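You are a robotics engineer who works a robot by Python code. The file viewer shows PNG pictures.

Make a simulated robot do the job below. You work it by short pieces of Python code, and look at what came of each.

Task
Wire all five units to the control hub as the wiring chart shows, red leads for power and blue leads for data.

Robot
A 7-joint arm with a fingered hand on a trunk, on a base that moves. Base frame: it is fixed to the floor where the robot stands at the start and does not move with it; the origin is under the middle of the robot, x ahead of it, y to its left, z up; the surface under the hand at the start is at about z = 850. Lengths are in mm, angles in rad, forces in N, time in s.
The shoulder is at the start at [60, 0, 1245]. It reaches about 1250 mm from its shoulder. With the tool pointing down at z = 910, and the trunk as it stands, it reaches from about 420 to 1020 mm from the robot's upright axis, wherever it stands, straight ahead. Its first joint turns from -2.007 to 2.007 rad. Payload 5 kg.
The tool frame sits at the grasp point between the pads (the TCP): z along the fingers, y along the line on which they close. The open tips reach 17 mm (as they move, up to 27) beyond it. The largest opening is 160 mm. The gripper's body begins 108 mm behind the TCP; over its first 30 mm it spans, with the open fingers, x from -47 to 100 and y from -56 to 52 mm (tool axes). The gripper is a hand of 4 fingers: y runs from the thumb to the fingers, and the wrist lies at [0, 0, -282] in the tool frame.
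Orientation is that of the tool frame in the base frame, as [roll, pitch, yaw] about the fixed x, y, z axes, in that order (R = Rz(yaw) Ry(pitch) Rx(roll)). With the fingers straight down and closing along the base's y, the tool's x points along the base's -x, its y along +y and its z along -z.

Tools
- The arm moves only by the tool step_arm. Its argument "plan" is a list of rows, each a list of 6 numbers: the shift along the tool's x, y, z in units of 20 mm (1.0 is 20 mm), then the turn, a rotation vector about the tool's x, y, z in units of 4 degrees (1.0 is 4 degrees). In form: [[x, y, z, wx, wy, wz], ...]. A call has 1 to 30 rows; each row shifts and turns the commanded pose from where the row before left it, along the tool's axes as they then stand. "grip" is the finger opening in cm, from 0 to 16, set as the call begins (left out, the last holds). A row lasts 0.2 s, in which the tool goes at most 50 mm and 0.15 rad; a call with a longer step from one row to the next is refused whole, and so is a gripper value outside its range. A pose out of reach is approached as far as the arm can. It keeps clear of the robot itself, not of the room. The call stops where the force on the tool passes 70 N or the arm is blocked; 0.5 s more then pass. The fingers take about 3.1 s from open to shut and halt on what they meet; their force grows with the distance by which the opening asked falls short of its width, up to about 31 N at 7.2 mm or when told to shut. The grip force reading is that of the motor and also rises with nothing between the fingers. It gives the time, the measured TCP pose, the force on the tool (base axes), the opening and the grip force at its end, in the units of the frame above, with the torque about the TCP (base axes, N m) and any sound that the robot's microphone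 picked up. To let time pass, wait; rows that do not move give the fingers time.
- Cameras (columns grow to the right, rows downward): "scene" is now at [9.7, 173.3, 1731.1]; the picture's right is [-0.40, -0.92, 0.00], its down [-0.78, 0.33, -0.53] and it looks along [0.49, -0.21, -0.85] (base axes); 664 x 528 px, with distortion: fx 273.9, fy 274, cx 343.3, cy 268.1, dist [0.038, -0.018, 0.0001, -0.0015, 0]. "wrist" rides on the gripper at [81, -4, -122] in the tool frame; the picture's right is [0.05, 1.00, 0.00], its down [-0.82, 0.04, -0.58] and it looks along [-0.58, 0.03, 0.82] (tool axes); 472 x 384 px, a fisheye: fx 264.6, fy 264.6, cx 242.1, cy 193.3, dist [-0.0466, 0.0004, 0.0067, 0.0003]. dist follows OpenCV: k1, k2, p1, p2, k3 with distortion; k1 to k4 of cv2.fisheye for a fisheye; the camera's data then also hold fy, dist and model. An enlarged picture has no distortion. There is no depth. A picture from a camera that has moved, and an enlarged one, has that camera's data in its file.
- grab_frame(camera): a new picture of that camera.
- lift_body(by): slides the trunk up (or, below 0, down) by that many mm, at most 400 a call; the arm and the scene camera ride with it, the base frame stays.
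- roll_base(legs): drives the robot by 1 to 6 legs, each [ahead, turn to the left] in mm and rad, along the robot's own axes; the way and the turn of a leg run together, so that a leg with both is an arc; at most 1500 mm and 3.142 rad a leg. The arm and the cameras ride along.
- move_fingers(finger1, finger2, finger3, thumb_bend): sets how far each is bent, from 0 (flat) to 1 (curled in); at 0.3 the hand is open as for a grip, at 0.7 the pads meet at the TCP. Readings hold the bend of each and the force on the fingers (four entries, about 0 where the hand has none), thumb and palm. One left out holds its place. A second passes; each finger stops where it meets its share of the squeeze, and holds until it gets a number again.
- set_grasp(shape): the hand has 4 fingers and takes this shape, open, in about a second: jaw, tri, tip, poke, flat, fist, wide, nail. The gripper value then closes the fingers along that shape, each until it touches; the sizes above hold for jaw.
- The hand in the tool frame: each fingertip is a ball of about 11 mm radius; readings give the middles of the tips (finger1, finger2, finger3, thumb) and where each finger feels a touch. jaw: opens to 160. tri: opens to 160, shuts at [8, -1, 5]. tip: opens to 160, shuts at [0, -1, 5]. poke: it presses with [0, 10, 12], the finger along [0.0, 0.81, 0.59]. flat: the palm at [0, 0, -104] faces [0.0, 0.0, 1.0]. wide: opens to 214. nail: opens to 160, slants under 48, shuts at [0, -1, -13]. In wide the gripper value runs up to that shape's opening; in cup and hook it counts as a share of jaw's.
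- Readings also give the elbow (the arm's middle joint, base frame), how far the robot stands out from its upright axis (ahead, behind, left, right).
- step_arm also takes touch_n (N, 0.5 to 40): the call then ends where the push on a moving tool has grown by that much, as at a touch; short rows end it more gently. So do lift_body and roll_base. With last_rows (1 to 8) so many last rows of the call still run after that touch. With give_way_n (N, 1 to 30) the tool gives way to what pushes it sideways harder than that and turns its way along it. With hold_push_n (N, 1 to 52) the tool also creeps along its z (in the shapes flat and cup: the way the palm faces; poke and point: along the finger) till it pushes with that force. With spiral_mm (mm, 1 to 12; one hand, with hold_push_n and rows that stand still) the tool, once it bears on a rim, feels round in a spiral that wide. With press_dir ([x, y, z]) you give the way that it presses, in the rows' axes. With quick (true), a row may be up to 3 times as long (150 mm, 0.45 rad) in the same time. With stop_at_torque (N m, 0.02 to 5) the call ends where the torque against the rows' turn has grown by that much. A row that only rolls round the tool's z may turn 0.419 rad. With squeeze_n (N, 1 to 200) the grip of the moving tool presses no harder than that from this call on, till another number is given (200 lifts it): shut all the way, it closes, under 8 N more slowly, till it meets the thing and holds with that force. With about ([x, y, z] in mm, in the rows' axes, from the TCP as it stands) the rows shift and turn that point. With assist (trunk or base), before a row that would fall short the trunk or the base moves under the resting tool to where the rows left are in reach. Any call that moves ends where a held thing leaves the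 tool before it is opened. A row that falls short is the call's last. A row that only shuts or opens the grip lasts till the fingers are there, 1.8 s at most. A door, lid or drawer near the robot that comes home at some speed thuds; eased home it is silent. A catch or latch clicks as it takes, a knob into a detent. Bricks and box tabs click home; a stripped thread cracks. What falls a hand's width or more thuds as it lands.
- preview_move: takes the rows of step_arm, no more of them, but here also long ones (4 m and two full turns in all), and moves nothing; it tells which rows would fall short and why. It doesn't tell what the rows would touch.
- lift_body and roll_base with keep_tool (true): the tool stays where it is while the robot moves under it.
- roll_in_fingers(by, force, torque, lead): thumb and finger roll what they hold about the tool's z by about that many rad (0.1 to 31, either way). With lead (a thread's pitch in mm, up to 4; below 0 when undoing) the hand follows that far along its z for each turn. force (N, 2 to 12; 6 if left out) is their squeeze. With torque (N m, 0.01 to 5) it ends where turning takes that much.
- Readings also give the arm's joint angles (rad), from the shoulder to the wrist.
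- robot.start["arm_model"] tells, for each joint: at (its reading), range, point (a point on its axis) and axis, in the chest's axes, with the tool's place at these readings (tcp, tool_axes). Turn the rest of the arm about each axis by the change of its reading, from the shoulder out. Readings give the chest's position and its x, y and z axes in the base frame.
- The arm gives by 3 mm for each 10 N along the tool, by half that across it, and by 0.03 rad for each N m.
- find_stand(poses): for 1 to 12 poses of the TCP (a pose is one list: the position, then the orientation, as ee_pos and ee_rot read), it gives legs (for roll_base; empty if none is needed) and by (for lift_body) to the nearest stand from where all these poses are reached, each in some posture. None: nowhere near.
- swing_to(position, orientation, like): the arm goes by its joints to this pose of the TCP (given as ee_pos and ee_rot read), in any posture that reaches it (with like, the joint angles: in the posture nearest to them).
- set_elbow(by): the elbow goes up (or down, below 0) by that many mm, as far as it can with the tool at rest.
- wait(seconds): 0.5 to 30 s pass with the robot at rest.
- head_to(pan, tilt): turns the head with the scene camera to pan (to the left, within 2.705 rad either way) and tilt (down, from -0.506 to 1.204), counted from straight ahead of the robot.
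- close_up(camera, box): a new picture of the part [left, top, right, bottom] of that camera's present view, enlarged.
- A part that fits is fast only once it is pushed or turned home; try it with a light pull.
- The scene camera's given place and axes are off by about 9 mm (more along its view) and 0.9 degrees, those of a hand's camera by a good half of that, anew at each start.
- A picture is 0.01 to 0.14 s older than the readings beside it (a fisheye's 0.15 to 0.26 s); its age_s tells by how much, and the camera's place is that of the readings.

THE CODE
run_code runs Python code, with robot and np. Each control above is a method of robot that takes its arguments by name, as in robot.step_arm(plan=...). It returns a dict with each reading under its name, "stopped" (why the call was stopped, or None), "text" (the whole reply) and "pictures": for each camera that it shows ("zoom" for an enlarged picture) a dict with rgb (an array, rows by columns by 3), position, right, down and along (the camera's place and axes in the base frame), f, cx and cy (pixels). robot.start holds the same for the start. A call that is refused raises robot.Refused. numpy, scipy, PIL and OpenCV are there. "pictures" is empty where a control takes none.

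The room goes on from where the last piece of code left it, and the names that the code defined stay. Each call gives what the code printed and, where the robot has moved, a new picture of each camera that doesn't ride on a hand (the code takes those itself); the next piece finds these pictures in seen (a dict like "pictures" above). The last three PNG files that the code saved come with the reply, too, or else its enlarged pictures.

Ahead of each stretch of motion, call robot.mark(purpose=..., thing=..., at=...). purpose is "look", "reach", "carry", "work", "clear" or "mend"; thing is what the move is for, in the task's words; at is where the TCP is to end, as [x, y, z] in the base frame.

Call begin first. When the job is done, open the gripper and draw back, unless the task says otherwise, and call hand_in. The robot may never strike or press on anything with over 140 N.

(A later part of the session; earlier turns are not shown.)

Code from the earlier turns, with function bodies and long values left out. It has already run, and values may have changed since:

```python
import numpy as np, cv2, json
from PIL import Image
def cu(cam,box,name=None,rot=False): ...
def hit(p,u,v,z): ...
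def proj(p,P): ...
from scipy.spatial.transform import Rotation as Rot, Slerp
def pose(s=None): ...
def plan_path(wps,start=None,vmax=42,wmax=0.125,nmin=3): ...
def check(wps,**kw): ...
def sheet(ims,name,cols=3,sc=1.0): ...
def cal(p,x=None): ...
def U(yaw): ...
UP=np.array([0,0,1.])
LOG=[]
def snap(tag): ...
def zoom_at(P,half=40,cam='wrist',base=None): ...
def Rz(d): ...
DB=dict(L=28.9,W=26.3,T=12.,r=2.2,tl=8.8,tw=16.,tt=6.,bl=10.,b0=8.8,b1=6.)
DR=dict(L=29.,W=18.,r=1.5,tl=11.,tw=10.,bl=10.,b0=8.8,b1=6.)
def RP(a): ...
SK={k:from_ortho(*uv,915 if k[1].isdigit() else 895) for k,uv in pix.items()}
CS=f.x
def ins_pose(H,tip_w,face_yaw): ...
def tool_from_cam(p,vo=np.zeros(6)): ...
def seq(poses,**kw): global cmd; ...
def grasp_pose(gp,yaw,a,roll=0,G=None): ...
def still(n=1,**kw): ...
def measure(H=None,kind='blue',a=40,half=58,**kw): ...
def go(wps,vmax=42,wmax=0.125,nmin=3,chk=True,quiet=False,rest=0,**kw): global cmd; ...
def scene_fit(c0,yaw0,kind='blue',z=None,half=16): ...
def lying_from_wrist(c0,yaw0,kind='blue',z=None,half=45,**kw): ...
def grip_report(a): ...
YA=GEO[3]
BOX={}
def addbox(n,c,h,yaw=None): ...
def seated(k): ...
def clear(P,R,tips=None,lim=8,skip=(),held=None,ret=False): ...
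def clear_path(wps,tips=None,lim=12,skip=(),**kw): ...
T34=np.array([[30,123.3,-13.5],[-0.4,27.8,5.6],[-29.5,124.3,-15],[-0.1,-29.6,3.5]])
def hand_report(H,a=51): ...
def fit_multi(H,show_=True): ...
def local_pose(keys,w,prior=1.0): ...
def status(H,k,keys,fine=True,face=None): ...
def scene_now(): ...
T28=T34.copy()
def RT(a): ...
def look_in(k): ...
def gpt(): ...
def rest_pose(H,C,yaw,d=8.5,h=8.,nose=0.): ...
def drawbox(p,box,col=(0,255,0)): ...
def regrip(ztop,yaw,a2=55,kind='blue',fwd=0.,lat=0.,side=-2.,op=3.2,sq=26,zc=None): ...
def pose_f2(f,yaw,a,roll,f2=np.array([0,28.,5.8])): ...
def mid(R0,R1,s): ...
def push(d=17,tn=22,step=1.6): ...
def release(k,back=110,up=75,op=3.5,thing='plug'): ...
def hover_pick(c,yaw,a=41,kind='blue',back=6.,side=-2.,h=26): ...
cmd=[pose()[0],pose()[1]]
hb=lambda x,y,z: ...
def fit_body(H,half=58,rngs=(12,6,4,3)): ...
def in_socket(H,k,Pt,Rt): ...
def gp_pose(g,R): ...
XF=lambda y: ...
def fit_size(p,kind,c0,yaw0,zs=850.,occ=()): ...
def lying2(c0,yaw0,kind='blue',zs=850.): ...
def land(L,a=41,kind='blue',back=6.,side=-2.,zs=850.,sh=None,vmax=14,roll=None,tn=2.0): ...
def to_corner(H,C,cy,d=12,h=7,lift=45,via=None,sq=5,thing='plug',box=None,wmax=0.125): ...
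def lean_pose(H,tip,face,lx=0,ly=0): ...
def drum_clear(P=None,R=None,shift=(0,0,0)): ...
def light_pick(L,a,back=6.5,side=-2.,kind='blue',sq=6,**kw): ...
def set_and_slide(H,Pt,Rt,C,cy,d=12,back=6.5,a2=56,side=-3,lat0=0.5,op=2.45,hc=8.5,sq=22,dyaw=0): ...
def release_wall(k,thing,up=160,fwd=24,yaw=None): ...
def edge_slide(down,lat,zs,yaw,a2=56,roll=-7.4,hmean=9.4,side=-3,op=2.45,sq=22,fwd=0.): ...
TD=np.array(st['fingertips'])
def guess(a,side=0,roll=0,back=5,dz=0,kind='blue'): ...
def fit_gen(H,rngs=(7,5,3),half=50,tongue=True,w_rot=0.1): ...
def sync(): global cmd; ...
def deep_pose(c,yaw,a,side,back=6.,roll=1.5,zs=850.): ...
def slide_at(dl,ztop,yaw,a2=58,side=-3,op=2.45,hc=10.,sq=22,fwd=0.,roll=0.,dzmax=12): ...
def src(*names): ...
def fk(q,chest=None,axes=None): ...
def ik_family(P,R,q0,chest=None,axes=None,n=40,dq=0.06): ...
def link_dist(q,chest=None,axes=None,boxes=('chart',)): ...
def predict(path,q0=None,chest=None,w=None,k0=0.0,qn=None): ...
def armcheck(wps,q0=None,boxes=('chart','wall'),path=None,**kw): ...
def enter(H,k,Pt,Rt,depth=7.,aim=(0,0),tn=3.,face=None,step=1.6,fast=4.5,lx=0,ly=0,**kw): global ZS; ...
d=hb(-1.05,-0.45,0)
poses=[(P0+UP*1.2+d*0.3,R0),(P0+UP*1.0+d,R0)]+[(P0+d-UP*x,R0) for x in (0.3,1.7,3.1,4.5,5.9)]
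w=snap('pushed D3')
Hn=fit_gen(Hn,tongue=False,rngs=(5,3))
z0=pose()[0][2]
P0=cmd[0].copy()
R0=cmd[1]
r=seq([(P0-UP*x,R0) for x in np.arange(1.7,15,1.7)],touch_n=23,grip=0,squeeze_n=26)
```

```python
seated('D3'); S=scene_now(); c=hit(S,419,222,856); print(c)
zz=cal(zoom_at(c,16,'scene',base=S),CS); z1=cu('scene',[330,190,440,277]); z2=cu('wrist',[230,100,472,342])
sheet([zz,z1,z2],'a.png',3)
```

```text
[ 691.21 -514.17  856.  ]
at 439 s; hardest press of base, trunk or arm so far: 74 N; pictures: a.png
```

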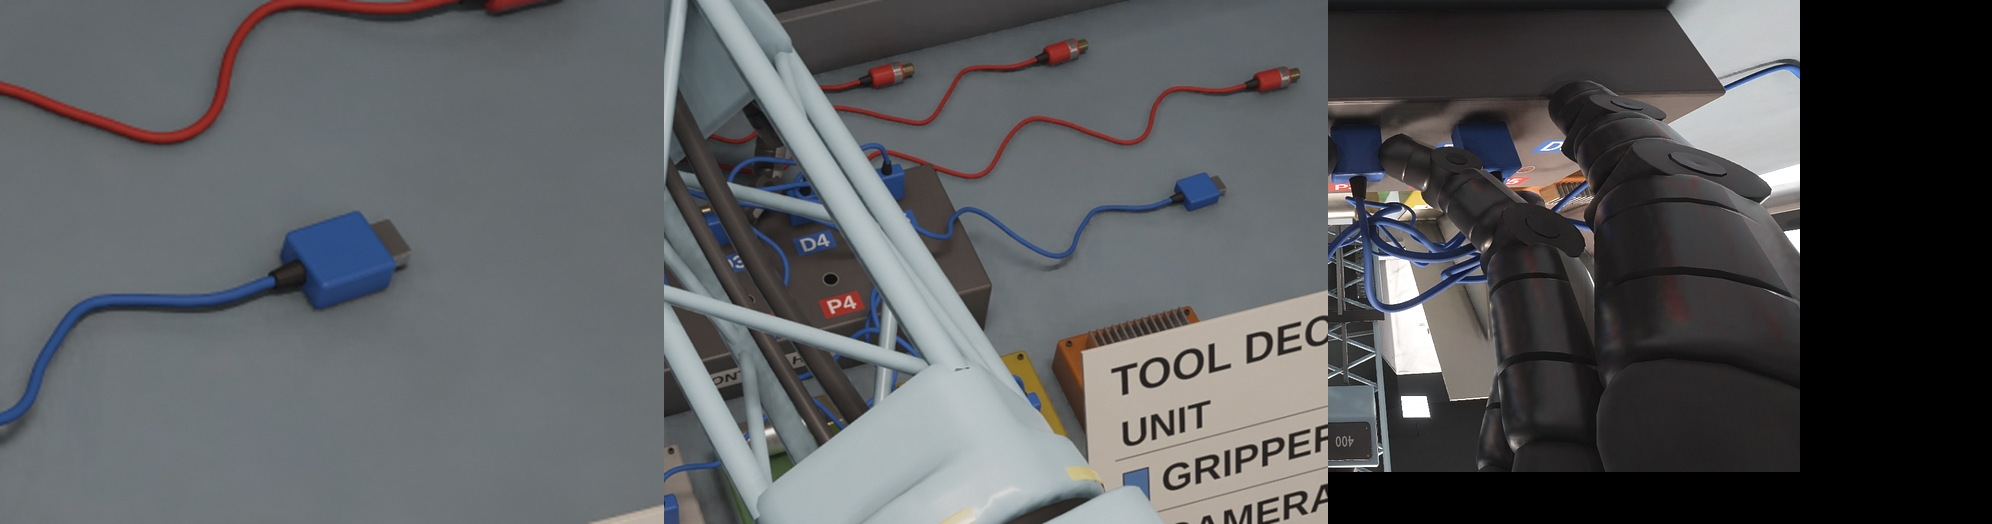

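```python
L5,zz=scene_fit(c,-95)
for k in ('fins','bulb','lens','motor','post1','post2','unitH','unitL','hub','plugLd'): print(k,BOX[k][0],BOX[k][1])
print(DB)
for a in (42,48,54):
    Hq=guess(a,-2,0,6.5,5.5); Pi,Ri=ins_pose(Hq,SK['Hd']-10*UP,YA); print('Hd',a,clear(Pi,Ri,TD,lim=14))
l=LOG[127]; q=cal(l['w']); im=np.asarray(l['w']['rgb']).astype(np.uint8)
print([ (i,l['tag']) for i,l in enumerate(LOG)][118:])
ims=[]
for i in (123,127):
    l=LOG[i]; q=cal(l['w']); im=np.asarray(l['w']['rgb']).astype(np.uint8); u,v=proj(q,BOX['fins'][0])[0]; u=int(np.clip(u,70,402)); v=int(np.clip(v,70,314))
    big=cv2.resize(im[v-70:v+70,u-70:u+70],None,fx=5,fy=5,interpolation=cv2.INTER_CUBIC)
    cc,hh,Rb=BOX['fins']
    for sx in (-1,1):
        for sy in (-1,1):
            uv=(proj(q,cc+Rb@(hh*[sx,sy,1]))[0]-[u-70,v-70]+0.5)*5; cv2.circle(big,(int(uv[0]),int(uv[1])),4,(0,255,0),1)
    ims.append(big)
sheet(ims,'a.png',2)
```

```text
blue [ 692.65 -511.05  856.6 ] -93.0 0.55 126
fins [ 561.55 -369.63  896.13] [14. 38.  9.]
bulb [ 576.12 -235.43  896.63] [14.  14.   9.5]
lens [605.27  32.98 897.13] [12. 12. 10.]
motor [ 590.7  -101.23  901.13] [14. 40. 14.]
post1 [618.9  149.18 904.13] [ 7.   5.5 17. ]
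post2 [622.79 184.97 904.13] [ 7.   5.5 17. ]
unitH [ 535.7  -366.83  868.53] [48.  53.  18.6]
unitL [ 550.27 -232.62  868.53] [48.  53.  18.6]
hub [ 724.13 -116.66  880.52] [ 64.  178.5  31. ]
plugLd [ 535.48 -256.31  906.03] [ 7. 13. 19.]
{'L': 28.0, 'W': 26.0, 'T': 13.2, 'r': 2.1, 'tl': 9.0, 'tw': 16.0, 'tt': 6.0, 'bl': 10.2, 'b0': 8.6, 'b1': 5.9}
Hd 42 {'f2/unitH': 7.6, 'thumb/unitH': 5.4, 'f2/fins': 9.7, 'thumb/fins': -1.2}
Hd 48 {'f2/unitH': 7.5, 'thumb/unitH': 5.4, 'f2/fins': 9.8, 'thumb/fins': 0.4}
Hd 54 {'f2/unitH': 7.4, 'thumb/unitH': 5.4, 'f2/fins': 9.8, 'thumb/fins': 1.6}
[(118, 'lying'), (119, 'closed'), (120, 'edge hover'), (121, 'slid'), (122, 'lifted'), (123, 'ins Ld'), (124, 'x'), (125, 'x'), (126, 'x'), (127, 'after Ld'), (128, 'lying'), (129, 'closed'), (130, 'corner hover'), (131, 'slid'), (132, 'closed'), (133, 'ins D5'), (134, 'entered D5'), (135, 'x'), (136, 'lying'), (137, 'lying'), (138, 'landed'), (139, 'closed'), (140, 'closed'), (141, 'apex'), (142, 'apex2'), (143, 'ins D3'), (144, 'entered D3'), (145, 'entered D3'), (146, 'pushed D3'), (147, 'x')]
at 439 s; hardest press of base, trunk or arm so far: 74 N; pictures: a.png
```

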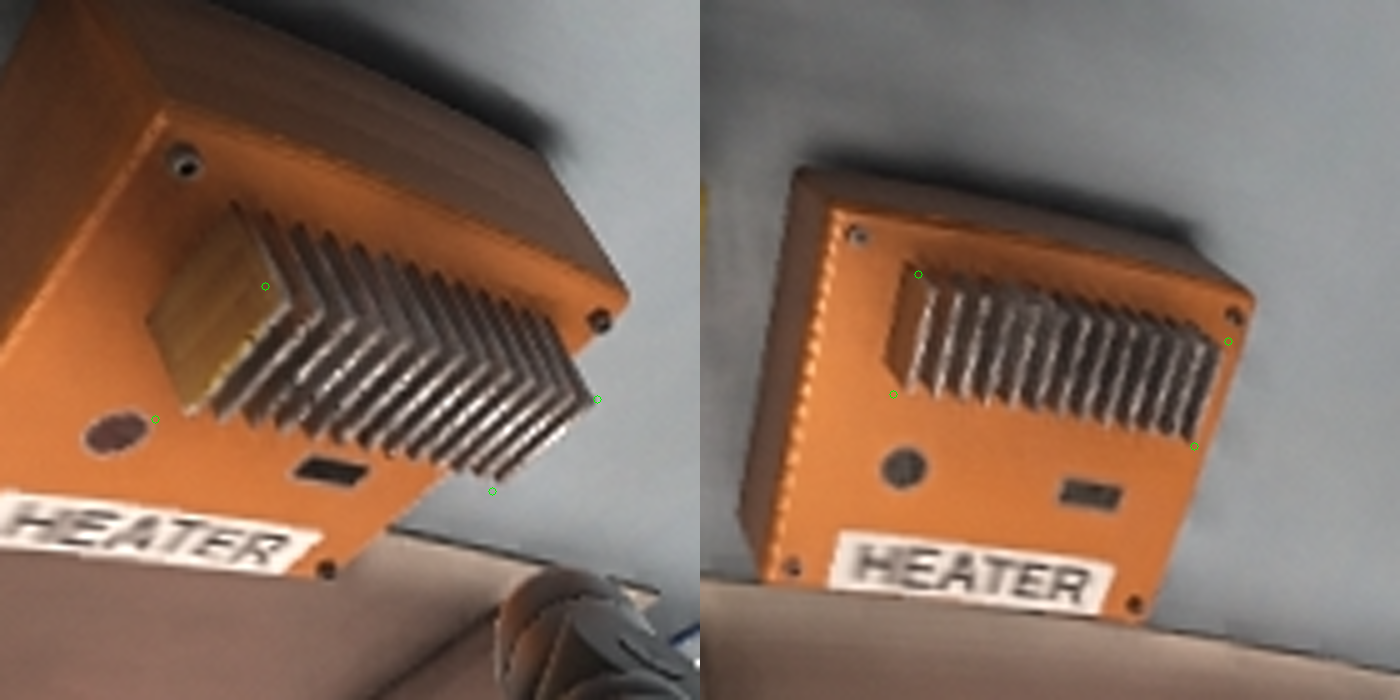

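```python
addbox('fins',[561.3,-369.4,896.1],[12.3,35.5,9])
P0=pose()[0].copy(); R0=cmd[1]; u=U(YA); c5=L5['c']; print(cmd[0],P0)
Ph,Rh=hover_pick(c5,L5['yaw'],41)
wps=[(P0+UP*34+9*u,mid(R0,Rh,0.02)),(P0+[30,-8,90],mid(R0,Rh,0.12)),(P0+[22,-170,118],mid(R0,Rh,0.5)),(Ph+[14,26,90],mid(R0,Rh,0.93)),(Ph,Rh)]
print(check(wps,vmax=42),clear_path(wps,T34,lim=20,vmax=42)); qq=armcheck(wps,vmax=42)
Fc=BOX['fins'][0]*[1,1,0]+hb(0,-20,905.1)
for yw in (-96,-104):
  for a in (41,52,57):
    P,R=grasp_pose(Fc+UP*(9.5 if a>41 else 15.5),yw-2,a,0,np.array([0,-0.2,4.8])); print(yw,a,clear(P,R,T28,lim=22),'\n      ',clear(P,R,TD,lim=22))
    qf=armcheck([(Ph+[0,0,70],Rh),(P,R)],q0=qq[-1],start=(Ph,Rh))
```

```text
[ 772.7 -122.1  923.5] [ 773.7 -122.2  932. ]
every row is in reach {'f2/hub': (16.7, '1/19'), 'thumb/hub': (12.0, '1/19'), 'wrist/wall': (11.9, '2/19'), 'f2/plugD4': (5.7, '1/19'), 'thumb/plugD2': (7.4, '1/19'), 'f3/plugD5': (19.0, '1/19'), 'f2/plugD3': (4.5, '1/19'), 'thumb/plugD3': (4.6, '1/19'), 'f3/unitH': (17.7, '19/19')}
arm axis distances {'fore/wall': (67, '2/19'), 'wdrum/wall': (56, '2/19')} end q [-0.18  1.62 -1.03  1.44  0.91  0.44  2.46] elbow [ 554.   52. 1347.]
-96 41 {'f2/fins': 9.2, 'thumb/fins': 9.0, 'f1/strut': -16.1, 'f3/strut': -15.6} 
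       {'f3/unitH': 14.7, 'f2/fins': 7.1, 'thumb/fins': 7.1, 'f1/strut': 11.8, 'f3/strut': 13.3}
arm axis distances {'wdrum/chart': (112, '8/8')} end q [-0.34  1.4  -0.85  1.93  1.01  0.17  2.34] elbow [ 537.  137. 1447.]
-96 52 {'f2/unitH': 16.5, 'thumb/unitH': 16.0, 'f2/fins': 5.2, 'thumb/fins': 4.9, 'f1/strut': -15.9, 'f3/strut': -15.7, 'f3/plugLd': 21.0} 
       {'f2/unitH': 16.4, 'f3/unitH': 10.5, 'thumb/unitH': 16.1, 'f2/fins': 2.6, 'thumb/fins': 2.4, 'f1/strut': 12.0, 'f3/strut': 13.1, 'f3/plugLd': 20.4}
arm axis distances {'wdrum/chart': (121, '8/8')} end q [-0.54  1.66 -1.    1.89  0.99  0.27  2.59] elbow [ 501.  224. 1325.]
-96 57 {'f2/unitH': 16.5, 'thumb/unitH': 15.9, 'f2/fins': 5.3, 'thumb/fins': 4.9, 'f1/strut': -15.8, 'f3/strut': -15.7, 'f3/plugLd': 12.4, 'palm/plugLd': 15.8} 
       {'f2/unitH': 16.5, 'f3/unitH': 9.8, 'thumb/unitH': 16.1, 'f2/fins': 2.7, 'thumb/fins': 2.4, 'f1/strut': 12.0, 'f3/strut': 13.1, 'f3/plugLd': 11.8, 'palm/plugLd': 15.8}
arm axis distances {} end q [-0.62  1.78 -1.06  1.87  0.97  0.33  2.7 ] elbow [ 474.  250. 1268.]
-104 41 {'thumb/unitH': 22.0, 'f2/fins': 9.0, 'thumb/fins': 8.8, 'f1/strut': -15.8, 'f3/strut': -9.0} 
       {'f3/unitH': 11.1, 'f2/fins': 7.0, 'thumb/fins': 7.0, 'f1/strut': 10.1, 'f3/strut': 17.8}
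arm axis distances {} end q [-0.4   1.51 -0.97  1.86  0.99  0.38  2.53] elbow [ 531.  165. 1399.]
-104 52 {'f2/unitH': 16.5, 'thumb/unitH': 15.9, 'f2/fins': 5.0, 'thumb/fins': 4.7, 'f1/strut': -14.7, 'f3/strut': -9.2, 'f3/plugLd': 16.6} 
       {'f2/unitH': 16.4, 'f3/unitH': 6.4, 'thumb/unitH': 16.1, 'f2/fins': 2.5, 'thumb/fins': 2.2, 'f1/strut': 10.8, 'f3/strut': 17.1, 'f3/plugLd': 17.0}
arm axis distances {} end q [-0.55  1.74 -1.08  1.81  0.94  0.48  2.76] elbow [ 494.  225. 1291.]
-104 57 {'f2/unitH': 16.5, 'f3/unitH': 20.5, 'thumb/unitH': 15.9, 'f2/fins': 5.1, 'thumb/fins': 4.6, 'f1/strut': -14.2, 'f3/strut': -9.4, 'f3/plugLd': 9.0, 'palm/plugLd': 20.1} 
       {'f2/unitH': 16.5, 'f3/unitH': 5.5, 'thumb/unitH': 16.1, 'f2/fins': 2.6, 'thumb/fins': 2.2, 'f1/strut': 11.2, 'f3/strut': 16.8, 'f3/plugLd': 8.9, 'palm/plugLd': 20.1}
arm axis distances {} end q [-0.61  1.83 -1.13  1.78  0.91  0.54  2.86] elbow [ 471.  242. 1245.]
at 439 s; hardest press of base, trunk or arm so far: 74 N; pictures: scene
```

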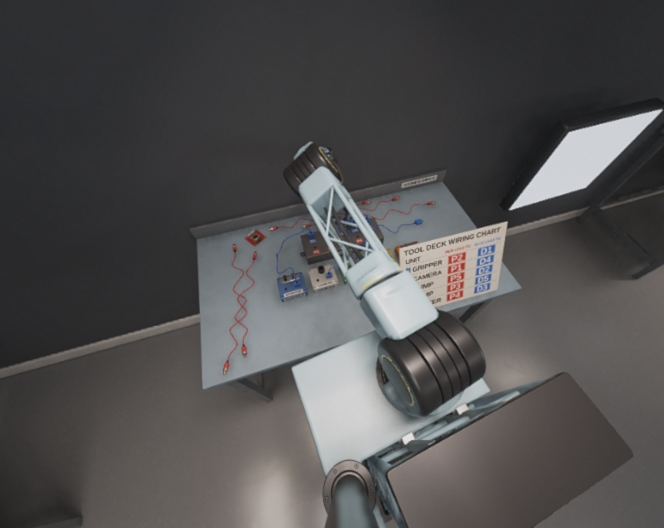

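```python
l=LOG[127]; q=cal(l['w']); im=np.asarray(l['w']['rgb']).astype(np.uint8)
big=cv2.resize(im[110:330,190:472],None,fx=4,fy=4,interpolation=cv2.INTER_CUBIC); big=np.clip(big*1.5,0,255).astype(np.uint8)
cc,hh,Rb=BOX['strut']
for sx in (-1,1):
    for sy in (-1,1):
        for sz in (-1,1):
            uv=(proj(q,cc+Rb@(hh*[sx,sy,sz]))[0]-[190,110]+0.5)*4; cv2.circle(big,(int(uv[0]),int(uv[1])),5,(0,255,0) if sz<0 else (255,0,0),1)
Image.fromarray(big).save('a.png')
print(hit(q,392+200/7,90+350/7,856),(hit(q,392+200/7,90+350/7,856)-cc)@Rb)
```

```text
[ 431.5  -552.17  856.  ] [  58.88 -126.89  -74.  ]
at 439 s; hardest press of base, trunk or arm so far: 74 N; pictures: a.png
```

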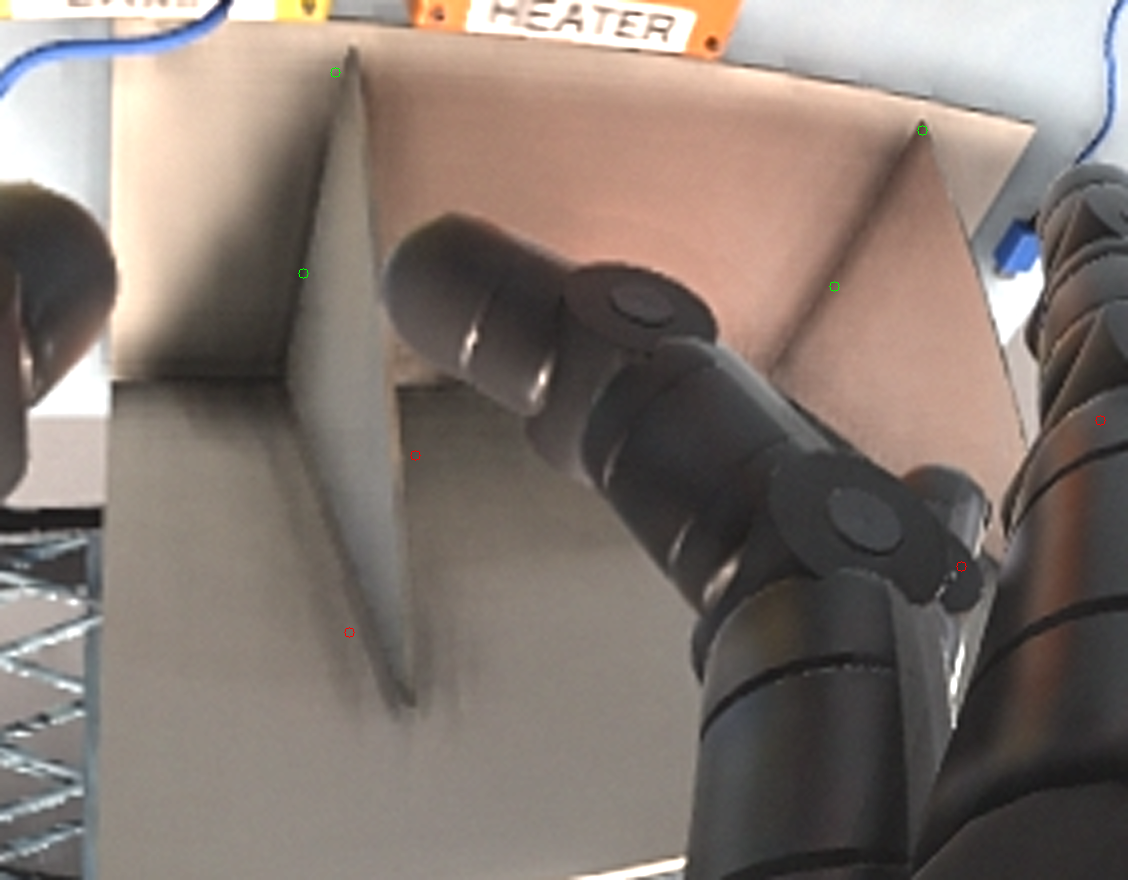

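```python
cc,hh,Rb=BOX.pop('strut'); addbox('gussetL',cc+Rb@[6,128,0],[56,5,80]); addbox('gussetR',cc+Rb@[6,-128,0],[56,5,80])
wps=[(P0+UP*34+7*u,mid(R0,Rh,0.04)),(P0+[26,-8,90],mid(R0,Rh,0.17)),(P0+[22,-170,118],mid(R0,Rh,0.52)),(Ph+[14,26,90],mid(R0,Rh,0.93)),(Ph,Rh)]
print(check(wps,vmax=42),clear_path(wps,T34,lim=16,vmax=42)); qq=armcheck(wps,vmax=42)
def leave_to(wps,thing0,thing1,at,grip=3.5,n0=8,vmax=42,wmax=0.125,rest=2):
    P0=pose()[0].copy(); R0=cmd[1]
    path=[(cmd[0]+(P0-cmd[0])*[0,0,1]*0.8,R0),(cmd[0]+(P0-cmd[0])*[0,0,1]+UP*0.6,R0),(cmd[0]+(P0-cmd[0])*[0,0,1]+UP*1.2,R0)]
    path=path+plan_path(wps,start=path[-1],vmax=vmax,wmax=wmax); path=path+[path[-1]]*rest
    robot.mark(purpose='clear',thing=thing0,at=[float(v) for v in path[n0-1][0]])
    r=seq(path[:n0],grip=grip)
    if r['stopped']: return r
    robot.mark(purpose='reach',thing=thing1,at=[float(v) for v in at]); rest_=path[n0:]
    nch=int(np.ceil(len(rest_)/30)); per=int(np.ceil(len(rest_)/nch))
    for i in range(0,len(rest_),per):
        r=seq(rest_[i:i+per])
        if r['stopped']: return r
    return r
r=leave_to(wps,"heater's blue data lead, seated in D3","heater's blue data lead, free plug",Ph-26*UP,n0=9)
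L=lying_from_wrist(c5,L5['yaw']); sheet([L['w'],L['im']],'a.png',2)
```

```text
every row is in reach {'thumb/hub': (12.6, '1/18'), 'f2/plugD4': (5.4, '1/18'), 'thumb/plugD2': (7.2, '1/18'), 'f2/plugD3': (4.4, '1/18'), 'thumb/plugD3': (4.5, '1/18')}
arm axis distances {'fore/wall': (73, '1/18'), 'wdrum/wall': (62, '1/18')} end q [-0.18  1.62 -1.04  1.44  0.91  0.44  2.46] elbow [ 554.   52. 1347.]
t 441.2 stop None pos [797.4, -208.9, 1035.2] F [-0.1, 0.1, -0.3] T [-0.02, 0.02, 0.03] q [-0.183, 1.23, -0.75, 1.229, 0.56, 1.148, 1.688]
   bend [0.02, 0.61, 0.01, 0.61] ff [0.0, 0.0, 0.0, 0.0, 0.1, 0.1] tips [0.3, 28.1, 6.5] [-0.6, -31.1, 3.3] err [-0.41 -1.97 -0.06] [ 0.34 -0.21 -0.17]
   >> joints allow a turn about the tool's z of: [1.571, -5.411]
   >> hardest press of base, trunk or arm so far: 74 N
   >> stops so far: 1
t 444.0 stop None pos [692.2, -498.7, 898.7] F [0.54, 0.03, -0.61] T [-0.04, -0.01, 0.0] q [-0.173, 1.607, -1.019, 1.454, 0.897, 0.422, 2.457]
   bend [0.02, 0.61, 0.01, 0.61] ff [0.0, 0.0, 0.0, 0.0, 0.0, 0.1] tips [0.3, 28.1, 6.5] [-0.6, -31.1, 3.3] err [-1.25 -0.52 -0.83] [ 0.32 -0.03 -0.09]
   >> joints allow a turn about the tool's z of: [0.698, -6.283]
   >> hardest press of base, trunk or arm so far: 74 N
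   >> stops so far: 1
blue [ 692.18 -510.05  856.59] -92.3 rms 1.03 128 cam-cmd [-1.52  2.36 -2.44] read-cmd [-1.25 -0.52 -0.83]
at 444 s; hardest press of base, trunk or arm so far: 74 N; pictures: scene, a.png
```

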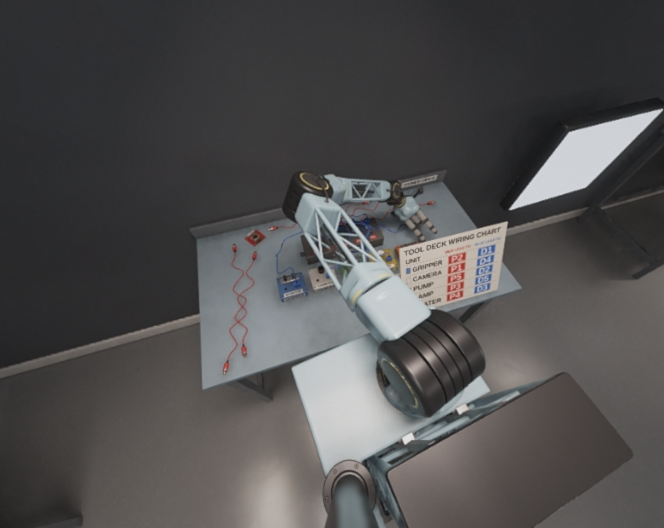

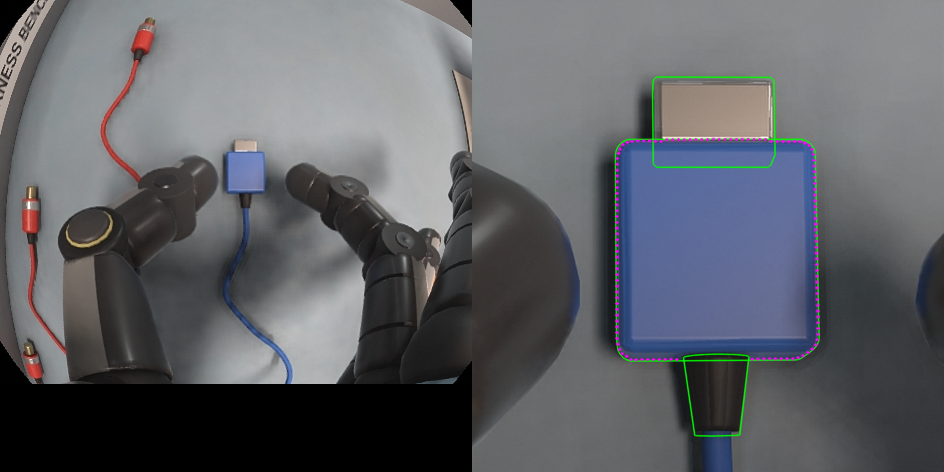

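```python
H=light_pick(L,41,back=6.5,side=-2)
```

```text
clearance {}
t 445.2 stop None pos [691.6, -502.8, 871.7] F [0.9, 0.0, 0.5] T [-0.03, 0.03, -0.02] q [-0.155, 1.644, -1.009, 1.415, 0.902, 0.41, 2.468]
   bend [0.02, 0.61, 0.01, 0.61] ff [0.1, 0.0, 0.0, 0.1, 0.0, 0.0] tips [0.3, 28.1, 6.5] [-0.6, -31.1, 3.3] err [-2.13  0.13 -1.63] [ 0.22  0.18 -0.25]
   >> joints allow a turn about the tool's z of: [0.698, -6.283]
   >> hardest press of base, trunk or arm so far: 74 N
   >> stops so far: 1
t 446.7 stop None pos [693.3, -502.0, 870.2] F [-0.5, -0.2, 1.5] T [0.04, -0.05, -0.03] q [-0.154, 1.649, -1.009, 1.41, 0.902, 0.408, 2.471]
   bend [0.02, 0.61, 0.01, 0.61] ff [0.0, 0.0, 0.0, 0.0, 0.8, 0.1] tips [0.3, 28.1, 6.5] [-0.5, -30.4, 3.8] err [0. 0. 0.] [ 0.32  0.08 -0.34]
   >> touch: [-, -, -, [-8.1, -34.4, 19.8]]
   >> joints allow a turn about the tool's z of: [0.698, -6.283]
   >> a touch in row 4; it went on from row 7
   >> hardest press of base, trunk or arm so far: 74 N
   >> stops so far: 1
height over plan 1.2 [52.38 15.73 12.82 16.7 ]
t 448.2 stop None pos [690.0, -501.6, 869.8] F [-0.67, 0.29, 1.82] T [0.24, 0.62, -0.1] q [-0.154, 1.651, -1.016, 1.407, 0.894, 0.429, 2.473]
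   bend [0.11, 0.65, 0.09, 0.64] ff [0.0, 4.5, 5.0, 0.0, 4.5, 0.0] tips [0.0, 21.4, 6.0] [0.7, -24.1, 4.1] err [-3.3  0.4 -0.4] [ 0.44  0.9  -0.48]
   >> touch: [-, [-1.5, 11.9, 7.3], [-36.9, 113.8, -0.4], [-1.6, -14.6, 6.2]]
   >> joints allow a turn about the tool's z of: [0.698, -6.283]
   >> hardest press of base, trunk or arm so far: 74 N
   >> stops so far: 1
contacts/tilt [([-1.5, 11.9, 7.3], 13.0), ([-1.6, -14.6, 6.2], 16.6)] forces 4.5 4.5 span 45.5
[46.49 15.76  6.68 16.57] 22.5
in hand: c [-2.26 -0.43 16.55] tip [15.04 -1.09 31.68] pitch a 41.2 side -1.6 roll 0.2 rms 0.75 [83, 27, 31]
   grip in plug frame [-5.6   0.32 10.37]
at 448 s; hardest press of base, trunk or arm so far: 74 N; pictures: scene, a.png
```

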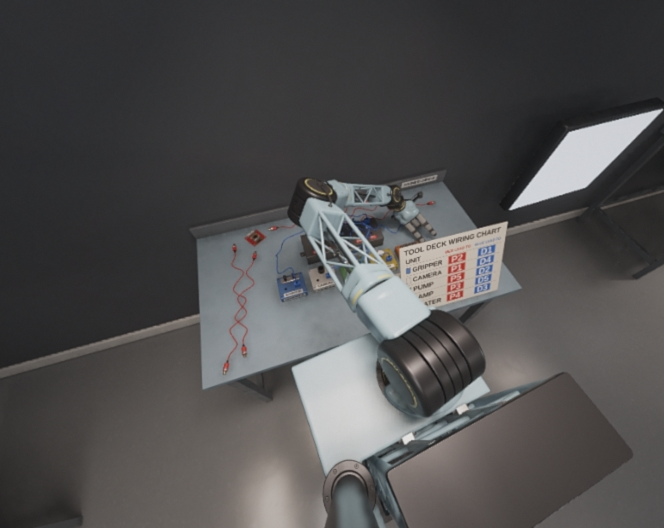

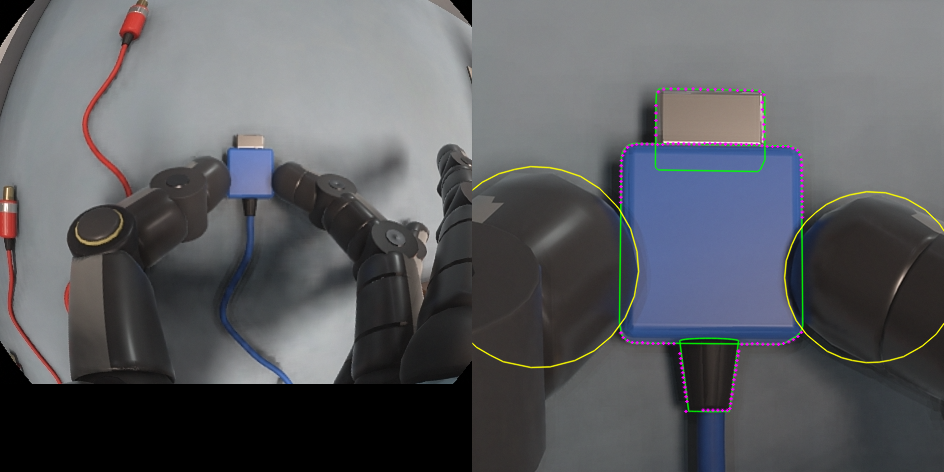

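```python
Fc=BOX['fins'][0]*[1,1,0]+hb(0,-22,905.1); fy=YA-90
def rest_at(H,C,yaw,h=7.):
    T=(DB['T'] if H['kind']=='blue' else DR['W'])/2; R=Rz(yaw)@H['R'].T; return C+UP*(T+h)-R@H['c'],R
P1,R1=rest_at(H,Fc,fy,8); R0=cmd[1]
wps=[(cmd[0]+[-4,4,56],R0),(cmd[0]*[1,1,0]+[-42,40,P1[2]+22],mid(R0,R1,0.4)),(P1+[8,-7,20],R1),(P1,R1)]
print(P1,clear_path(wps,TD,lim=12,skip=('table',),vmax=32)); qq=armcheck(wps,vmax=32)
```

```text
[ 559.8  -382.11  933.65] {}
arm axis distances {'wdrum/chart': (117, '10/10')} end q [-0.36  1.39 -0.86  1.94  0.98  0.17  2.36] elbow [ 536.  143. 1454.]
at 448 s; hardest press of base, trunk or arm so far: 74 N; pictures: none, as the robot has not moved
```

```python
robot.mark(purpose='carry',thing="heater's blue data lead, free plug",at=[float(v) for v in P1])
r=go(wps,vmax=32,rest=2,squeeze_n=5); grip_report(41)
w=snap('fins hover'); H=measure(H); Pt,Rt=tool_from_cam(w); print('true-cmd',Pt-cmd[0],'grip',(Pt+Rt@gpt()-Fc)@Rz(fy),'plug',(Pt+Rt@H['c']-Fc)@Rz(fy))
z=cu('wrist',[150,110,350,310]); sheet([w,drawbox(z,'fins'),H['im']],'a.png',3)
```

```text
t 450.9 stop None pos [559.7, -383.5, 934.5] F [-0.05, -0.55, -0.43] T [-0.01, -0.02, 0.0] q [-0.353, 1.386, -0.857, 1.943, 0.986, 0.171, 2.351]
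   bend [0.14, 0.65, 0.15, 0.64] ff [0.1, 2.8, 0.0, 0.0, 2.7, 0.0] tips [0.0, 21.4, 6.0] [0.7, -24.1, 4.1] err [-0.1  -1.39  0.85] [ 0.26 -0.13 -0.24]
   >> touch: [-, [-1.9, 11.9, 7.5], -, [-1.4, -13.3, 7.1]]
   >> joints allow a turn about the tool's z of: [0.873, -6.283]
   >> hardest press of base, trunk or arm so far: 74 N
   >> stops so far: 1
contacts/tilt [([-1.9, 11.9, 7.5], 14.1), ([-1.4, -13.3, 7.1], 18.5)] forces 2.8 2.7 span 45.5
in hand: c [-2.37 -0.28 17.69] tip [15.76 -1.1  31.82] pitch a 37.9 side -2.0 roll 2.5 rms 0.87 [84, 28, 35]
   grip in plug frame [-5.61  0.98 11.61]
true-cmd [-0.57  0.16  1.27] grip [-5.72 -0.36 26.22] plug [ 0.47 -0.74 14.87]
at 451 s; hardest press of base, trunk or arm so far: 74 N; pictures: scene, a.png
```

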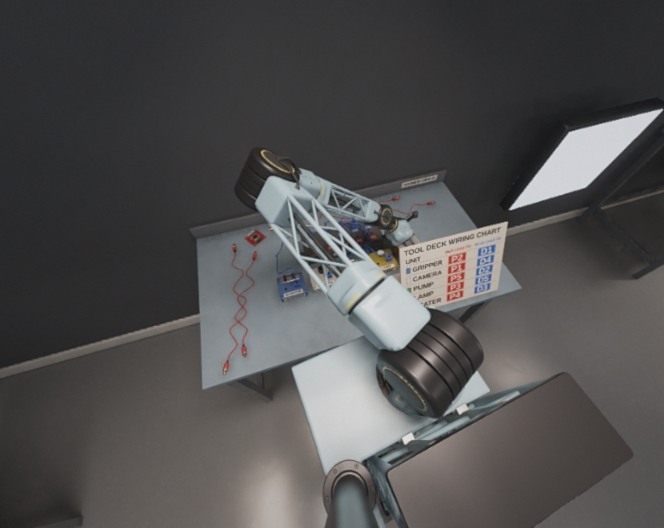

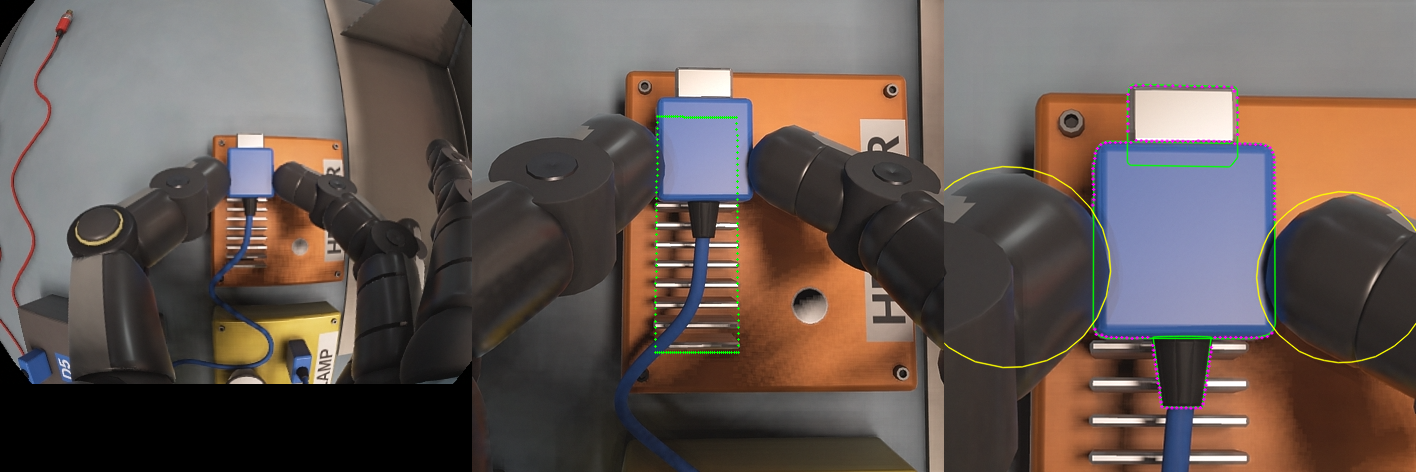

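```python
P,R=grasp_pose(Fc+UP*9.5-6*U(fy),fy-3,55,0,np.array([0,-0.2,4.8])); print(check([(P,R)]),clear(P,R,TD,lim=16),clear(P,R,T28,lim=16)); qf=armcheck([(P,R)])
r=slide_at(Rz(fy)@np.array([-0.5,0.8,0]),905.1,fy,a2=55,side=-3,hc=9.5,fwd=-0.3,dzmax=13)
w=snap('slid'); Hn=hand_report(guess(55,-3,0,6,3)); sheet([w,Hn['im']],'a.png',2)
```

```text
every row is in reach {'f3/unitH': 9.5, 'f2/fins': 2.7, 'thumb/fins': 2.4, 'f3/plugLd': 12.4} {'thumb/unitH': 15.9, 'f2/fins': 5.3, 'thumb/fins': 4.9, 'f3/plugLd': 12.9, 'f3/gussetL': 2.9}
arm axis distances {'wdrum/chart': (116, '1/4')} end q [-0.61  1.75 -1.05  1.87  0.99  0.35  2.67] elbow [ 483.  246. 1282.]
t 453.4 stop None pos [559.7, -383.1, 923.1] F [-0.12, -0.61, 0.23] T [0.02, 0.0, 0.0] q [-0.346, 1.401, -0.846, 1.93, 0.993, 0.164, 2.353]
   bend [0.14, 0.65, 0.15, 0.64] ff [0.0, 2.8, 0.0, 0.1, 3.0, 0.1] tips [0.0, 21.4, 6.0] [0.7, -24.1, 4.1] err [0. 0. 0.] [ 0.27 -0.04 -0.26]
   >> touch: [-, [-2.0, 12.1, 6.8], -, [-2.2, -13.6, 6.0]]
   >> joints allow a turn about the tool's z of: [0.873, -6.283]
   >> a touch in row 8; it went on from row 9
   >> hardest press of base, trunk or arm so far: 74 N
   >> stops so far: 1
moved [0.85 0.41 0.  ] tips over top [13.54 15.28]
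t 454.7 stop None pos [562.1, -381.4, 920.5] F [-0.9, -0.4, -0.6] T [-0.03, 0.01, -0.04] q [-0.6, 1.749, -1.059, 1.866, 0.997, 0.358, 2.667]
   bend [0.14, 0.64, 0.15, 0.64] ff [0.0, 0.4, 0.0, 0.0, 0.5, 0.0] tips [-0.5, 23.5, 6.5] [0.0, -24.8, 4.7] err [1.99 1.1  3.13] [ 0.23 -0.02 -0.24]
   >> touch: [-, [-0.3, 12.7, 6.3], -, [-0.1, -13.2, 4.2]]
   >> joints allow a turn about the tool's z of: [0.349, -6.283]
   >> hardest press of base, trunk or arm so far: 74 N
   >> stops so far: 1
tips over top [11.25 12.68]
in hand: c [ 0.27  0.22 14.87] tip [13.61  0.26 33.6 ] pitch a 54.5 side 0.1 roll 0.5 rms 0.52 [89, 23, 24]
   grip in plug frame [-7.85  0.1   4.96]
   balls in plug frame [ -7.22 -23.25   4.43] [-8.48 25.06  5.47]
at 455 s; hardest press of base, trunk or arm so far: 74 N; pictures: scene, a.png
```

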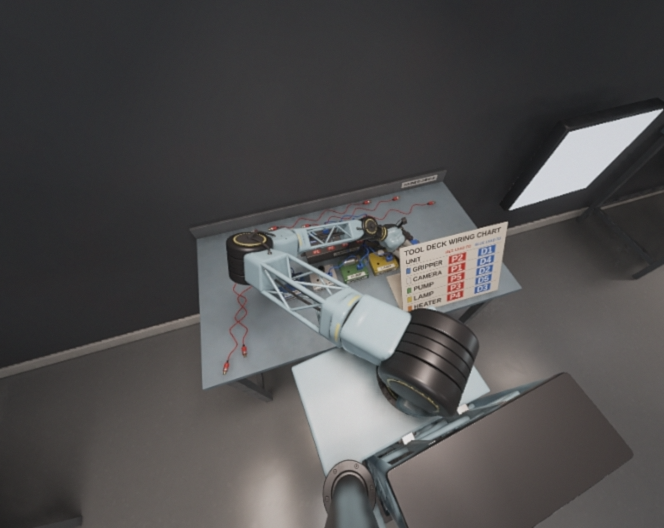

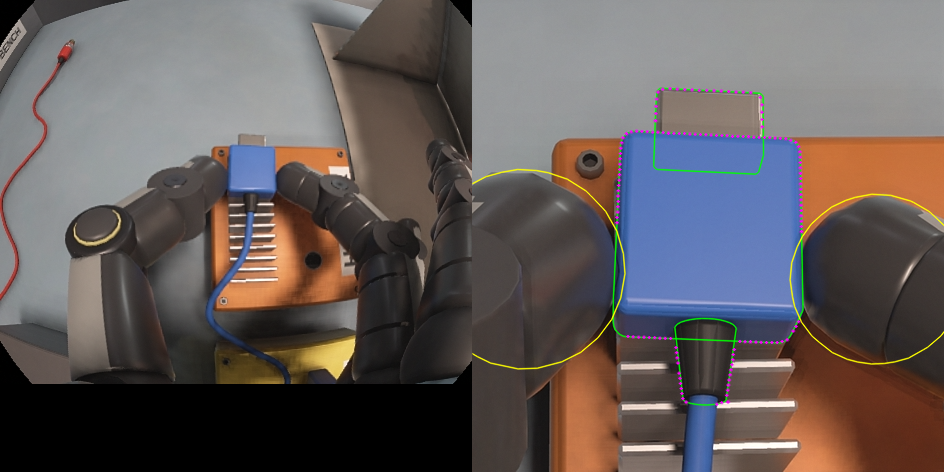

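```python
r=still(2,grip=0,squeeze_n=20); grip_report(55)
H=hand_report(Hn); H=fit_multi(H); sheet([snap('closed')]+H['ims'],'a.png',3)
sync(); P0=cmd[0].copy(); R0=cmd[1]
P1,R1=ins_pose(H,SK['Hd']+14*UP,YA); print(P1)
wps=[(P0+[2,0,34],mid(R0,R1,0.08)),(P0*[0.4,0.4,0]+P1*[0.6,0.6,1]+[0,0,32],mid(R0,R1,0.62)),(P1,R1)]
print(check(wps,vmax=30),clear_path(wps,TD,lim=16,vmax=30)); qq=armcheck(wps,vmax=30)
print(clear(*ins_pose(H,SK['Hd']-9*UP,YA),TD,lim=16))
print([ (p+R@H['tip']).round() for p,R in plan_path(wps,vmax=30)])
```

```text
t 455.8 stop None pos [561.7, -381.9, 920.4] F [-0.18, -0.39, 0.0] T [0.0, -0.02, -0.02] q [-0.6, 1.749, -1.058, 1.866, 0.995, 0.358, 2.667]
   bend [0.2, 0.65, 0.15, 0.64] ff [0.0, 7.9, 0.0, 0.1, 8.0, 0.0] tips [-0.1, 20.8, 6.0] [0.4, -23.2, 4.0] err [1.59 0.6  3.03] [ 0.24  0.05 -0.33]
   >> touch: [-, [0.4, 12.8, 5.6], -, [0.8, -12.9, 3.4]]
   >> joints allow a turn about the tool's z of: [0.349, -6.283]
   >> hardest press of base, trunk or arm so far: 74 N
   >> stops so far: 1
contacts/tilt [([0.4, 12.8, 5.6], -4.5), ([0.8, -12.9, 3.4], -3.8)] forces 7.9 8.0 span 44.0
in hand: c [ 0.36  0.17 14.34] tip [13.92  0.04 32.92] pitch a 53.9 side -0.3 roll 0.7 rms 0.65 [74, 24, 24]
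   grip in plug frame [-7.67  0.68  5.33]
   balls in plug frame [ -7.12 -20.54   4.8 ] [-8.2  23.49  5.83]
fine: c [ 0.35  0.14 14.4 ] tip [13.87  0.02 33.  ] a 54.0 side -0.3 roll 0.8 med 0.21 grip [-7.71  1.46  5.35]
[ 529.01 -391.11  935.88]
every row is in reach {'f2/fins': (14.1, '1/19'), 'thumb/fins': (14.4, '1/19')}
arm axis distances {} end q [ 0.29  1.24 -0.43  1.42  0.15  1.11  1.  ] elbow [ 519. -159. 1514.]
{'f2/unitH': 10.2, 'thumb/unitH': 9.7, 'f2/fins': 13.1, 'thumb/fins': 5.6}
[array([ 557., -416.,  922.]), array([ 560., -416.,  939.]), array([ 560., -416.,  942.]), array([ 559., -415.,  941.]), array([ 558., -414.,  940.]), array([ 557., -413.,  939.]), array([ 555., -412.,  938.]), array([ 553., -411.,  937.]), array([ 551., -409.,  937.]), array([ 549., -407.,  936.]), array([ 546., -405.,  936.]), array([ 543., -403.,  934.]), array([ 540., -401.,  928.]), array([ 537., -399.,  922.]), array([ 534., -397.,  917.]), array([ 530., -395.,  912.]), array([ 526., -393.,  907.]), array([ 523., -391.,  903.]), array([ 521., -391.,  901.])]
at 456 s; hardest press of base, trunk or arm so far: 74 N; pictures: scene, a.png
```

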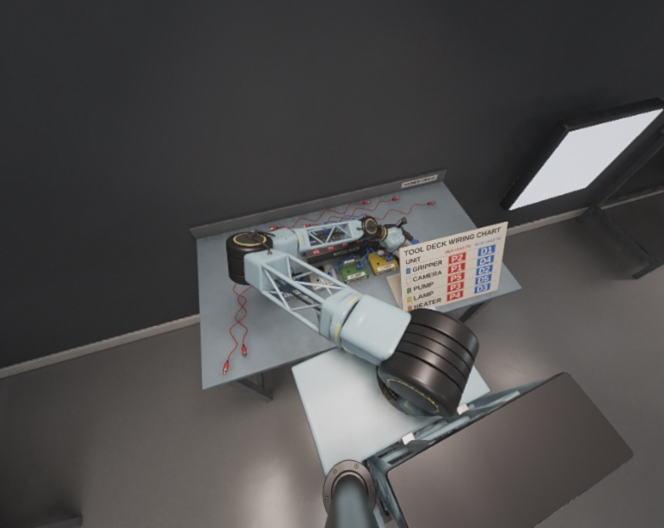

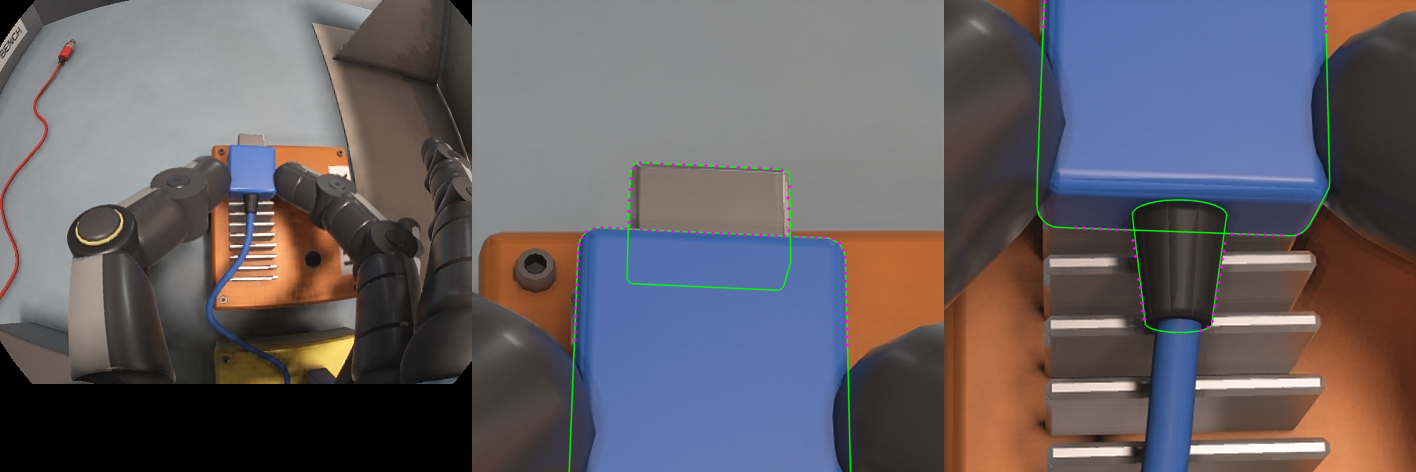

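```python
robot.mark(purpose='carry',thing="heater's blue data lead, plug for the heater's data socket",at=[float(v) for v in ins_pose(H,SK['Hd']-9*UP,YA)[0]])
P1=P1+[0,0,1.5]; wps[-1]=(P1,R1)
r=go(wps,vmax=30,rest=2); grip_report(55)
H,Pt,Rt=status(H,'Hd',['Hd'])
```

```text
t 460.3 stop None pos [528.2, -391.1, 934.2] F [0.23, -0.03, -0.17] T [0.01, 0.0, 0.01] q [0.281, 1.253, -0.454, 1.419, 0.18, 1.101, 0.972]
   bend [0.27, 0.65, 0.27, 0.64] ff [0.1, 8.1, 0.1, 0.0, 8.1, 0.0] tips [-0.1, 20.8, 6.0] [0.4, -23.2, 4.0] err [-0.81  0.01 -3.18] [ 0.11 -0.22  0.08]
   >> touch: [-, [0.0, 12.5, 6.0], -, [0.0, -12.9, 3.8]]
   >> joints allow a turn about the tool's z of: [2.618, -4.712]
   >> hardest press of base, trunk or arm so far: 74 N
   >> stops so far: 1
contacts/tilt [([0.0, 12.5, 6.0], 0.6), ([0.0, -12.9, 3.8], -2.4)] forces 8.1 8.1 span 44.0
in hand: c [-0.82  0.24 15.9 ] tip [14.06 -0.03 33.43] pitch a 49.7 side -0.7 roll 1.3 rms 0.86 [52, 26, 26]
   grip in plug frame [-7.67  0.92  7.78]
fine: c [-1.19  0.26 16.37] tip [14.1  -0.07 33.55] a 48.3 side -0.8 roll 2.4 med 0.37 grip [-7.58  1.93  8.49]
Hd [ 2.61 -1.36  0.  ] 0.27 55 1.7 True
TIP-SOCKET (hub axes) [-1.92  1.12 13.33] axis deg [5.72 1.04] face -7.7 true-cmd [-1.74  0.97 -1.58]
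at 460 s; hardest press of base, trunk or arm so far: 74 N; pictures: scene, a.png
```

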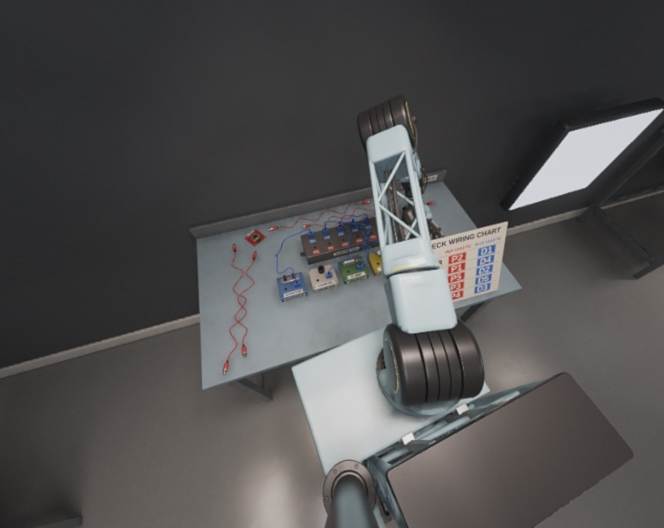

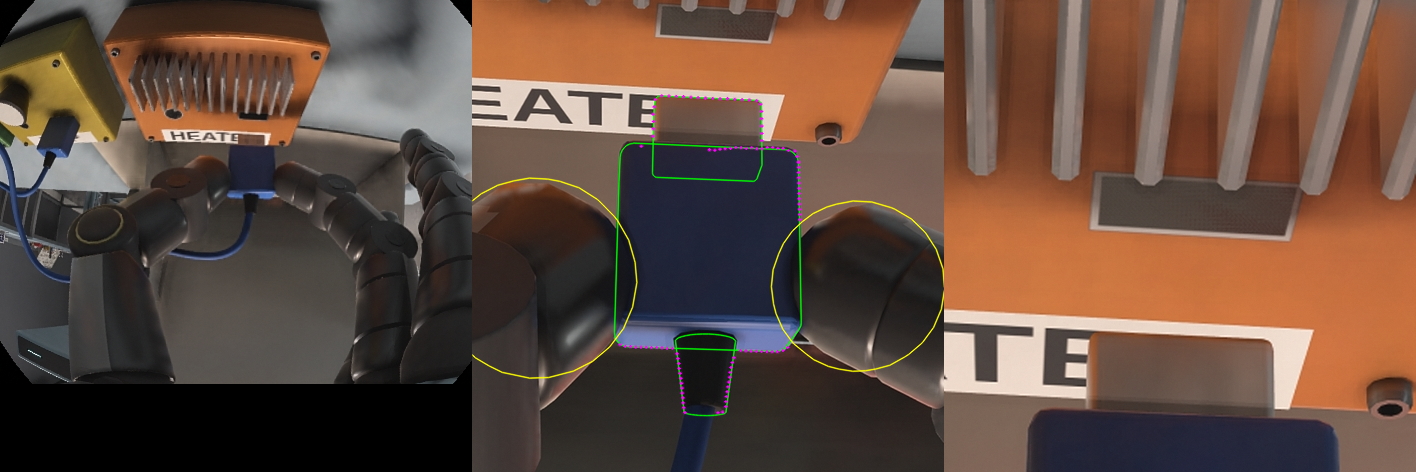

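```python
H0=dict(H); H0['c']=np.array([0.35,0.14,14.4]); H0['R']=RP(54)@Rot.from_euler('zx',[0.3,-0.8],degrees=True).as_matrix()
Hg=fit_gen(H0,rngs=(7,5,3)); Hg=fit_gen(Hg,rngs=(4,3))
w=snap('ins Hd'); Pt,Rt,ims=local_pose(['Hd'],w); in_socket(Hg,'Hd',Pt,Rt)
sheet([Hg['im']]+ims,'a.png',2,1.5)
```

```text
gen: c [ 0.21  0.12 14.64] tip [14.1  -0.09 32.97] a 52.8 side -0.5 roll 1.0 med 0.32 balls [ -7.26 -20.52   5.35] [-8.16 23.51  6.16]
gen: c [ 0.25  0.12 14.6 ] tip [14.1  -0.09 32.96] a 53.0 side -0.5 roll 1.1 med 0.34 balls [ -7.26 -20.53   5.28] [-8.16 23.51  6.07]
Hd [ 2.62 -1.35  0.  ] 0.3 55 1.7 True
tip [-1.57  1.14 13.81] axis [1.11 0.65] face -6.4 balls [array([  3.07, -19.75,  43.93]), array([ 3.97, 24.27, 45.35])]
at 460 s; hardest press of base, trunk or arm so far: 74 N; pictures: a.png
```

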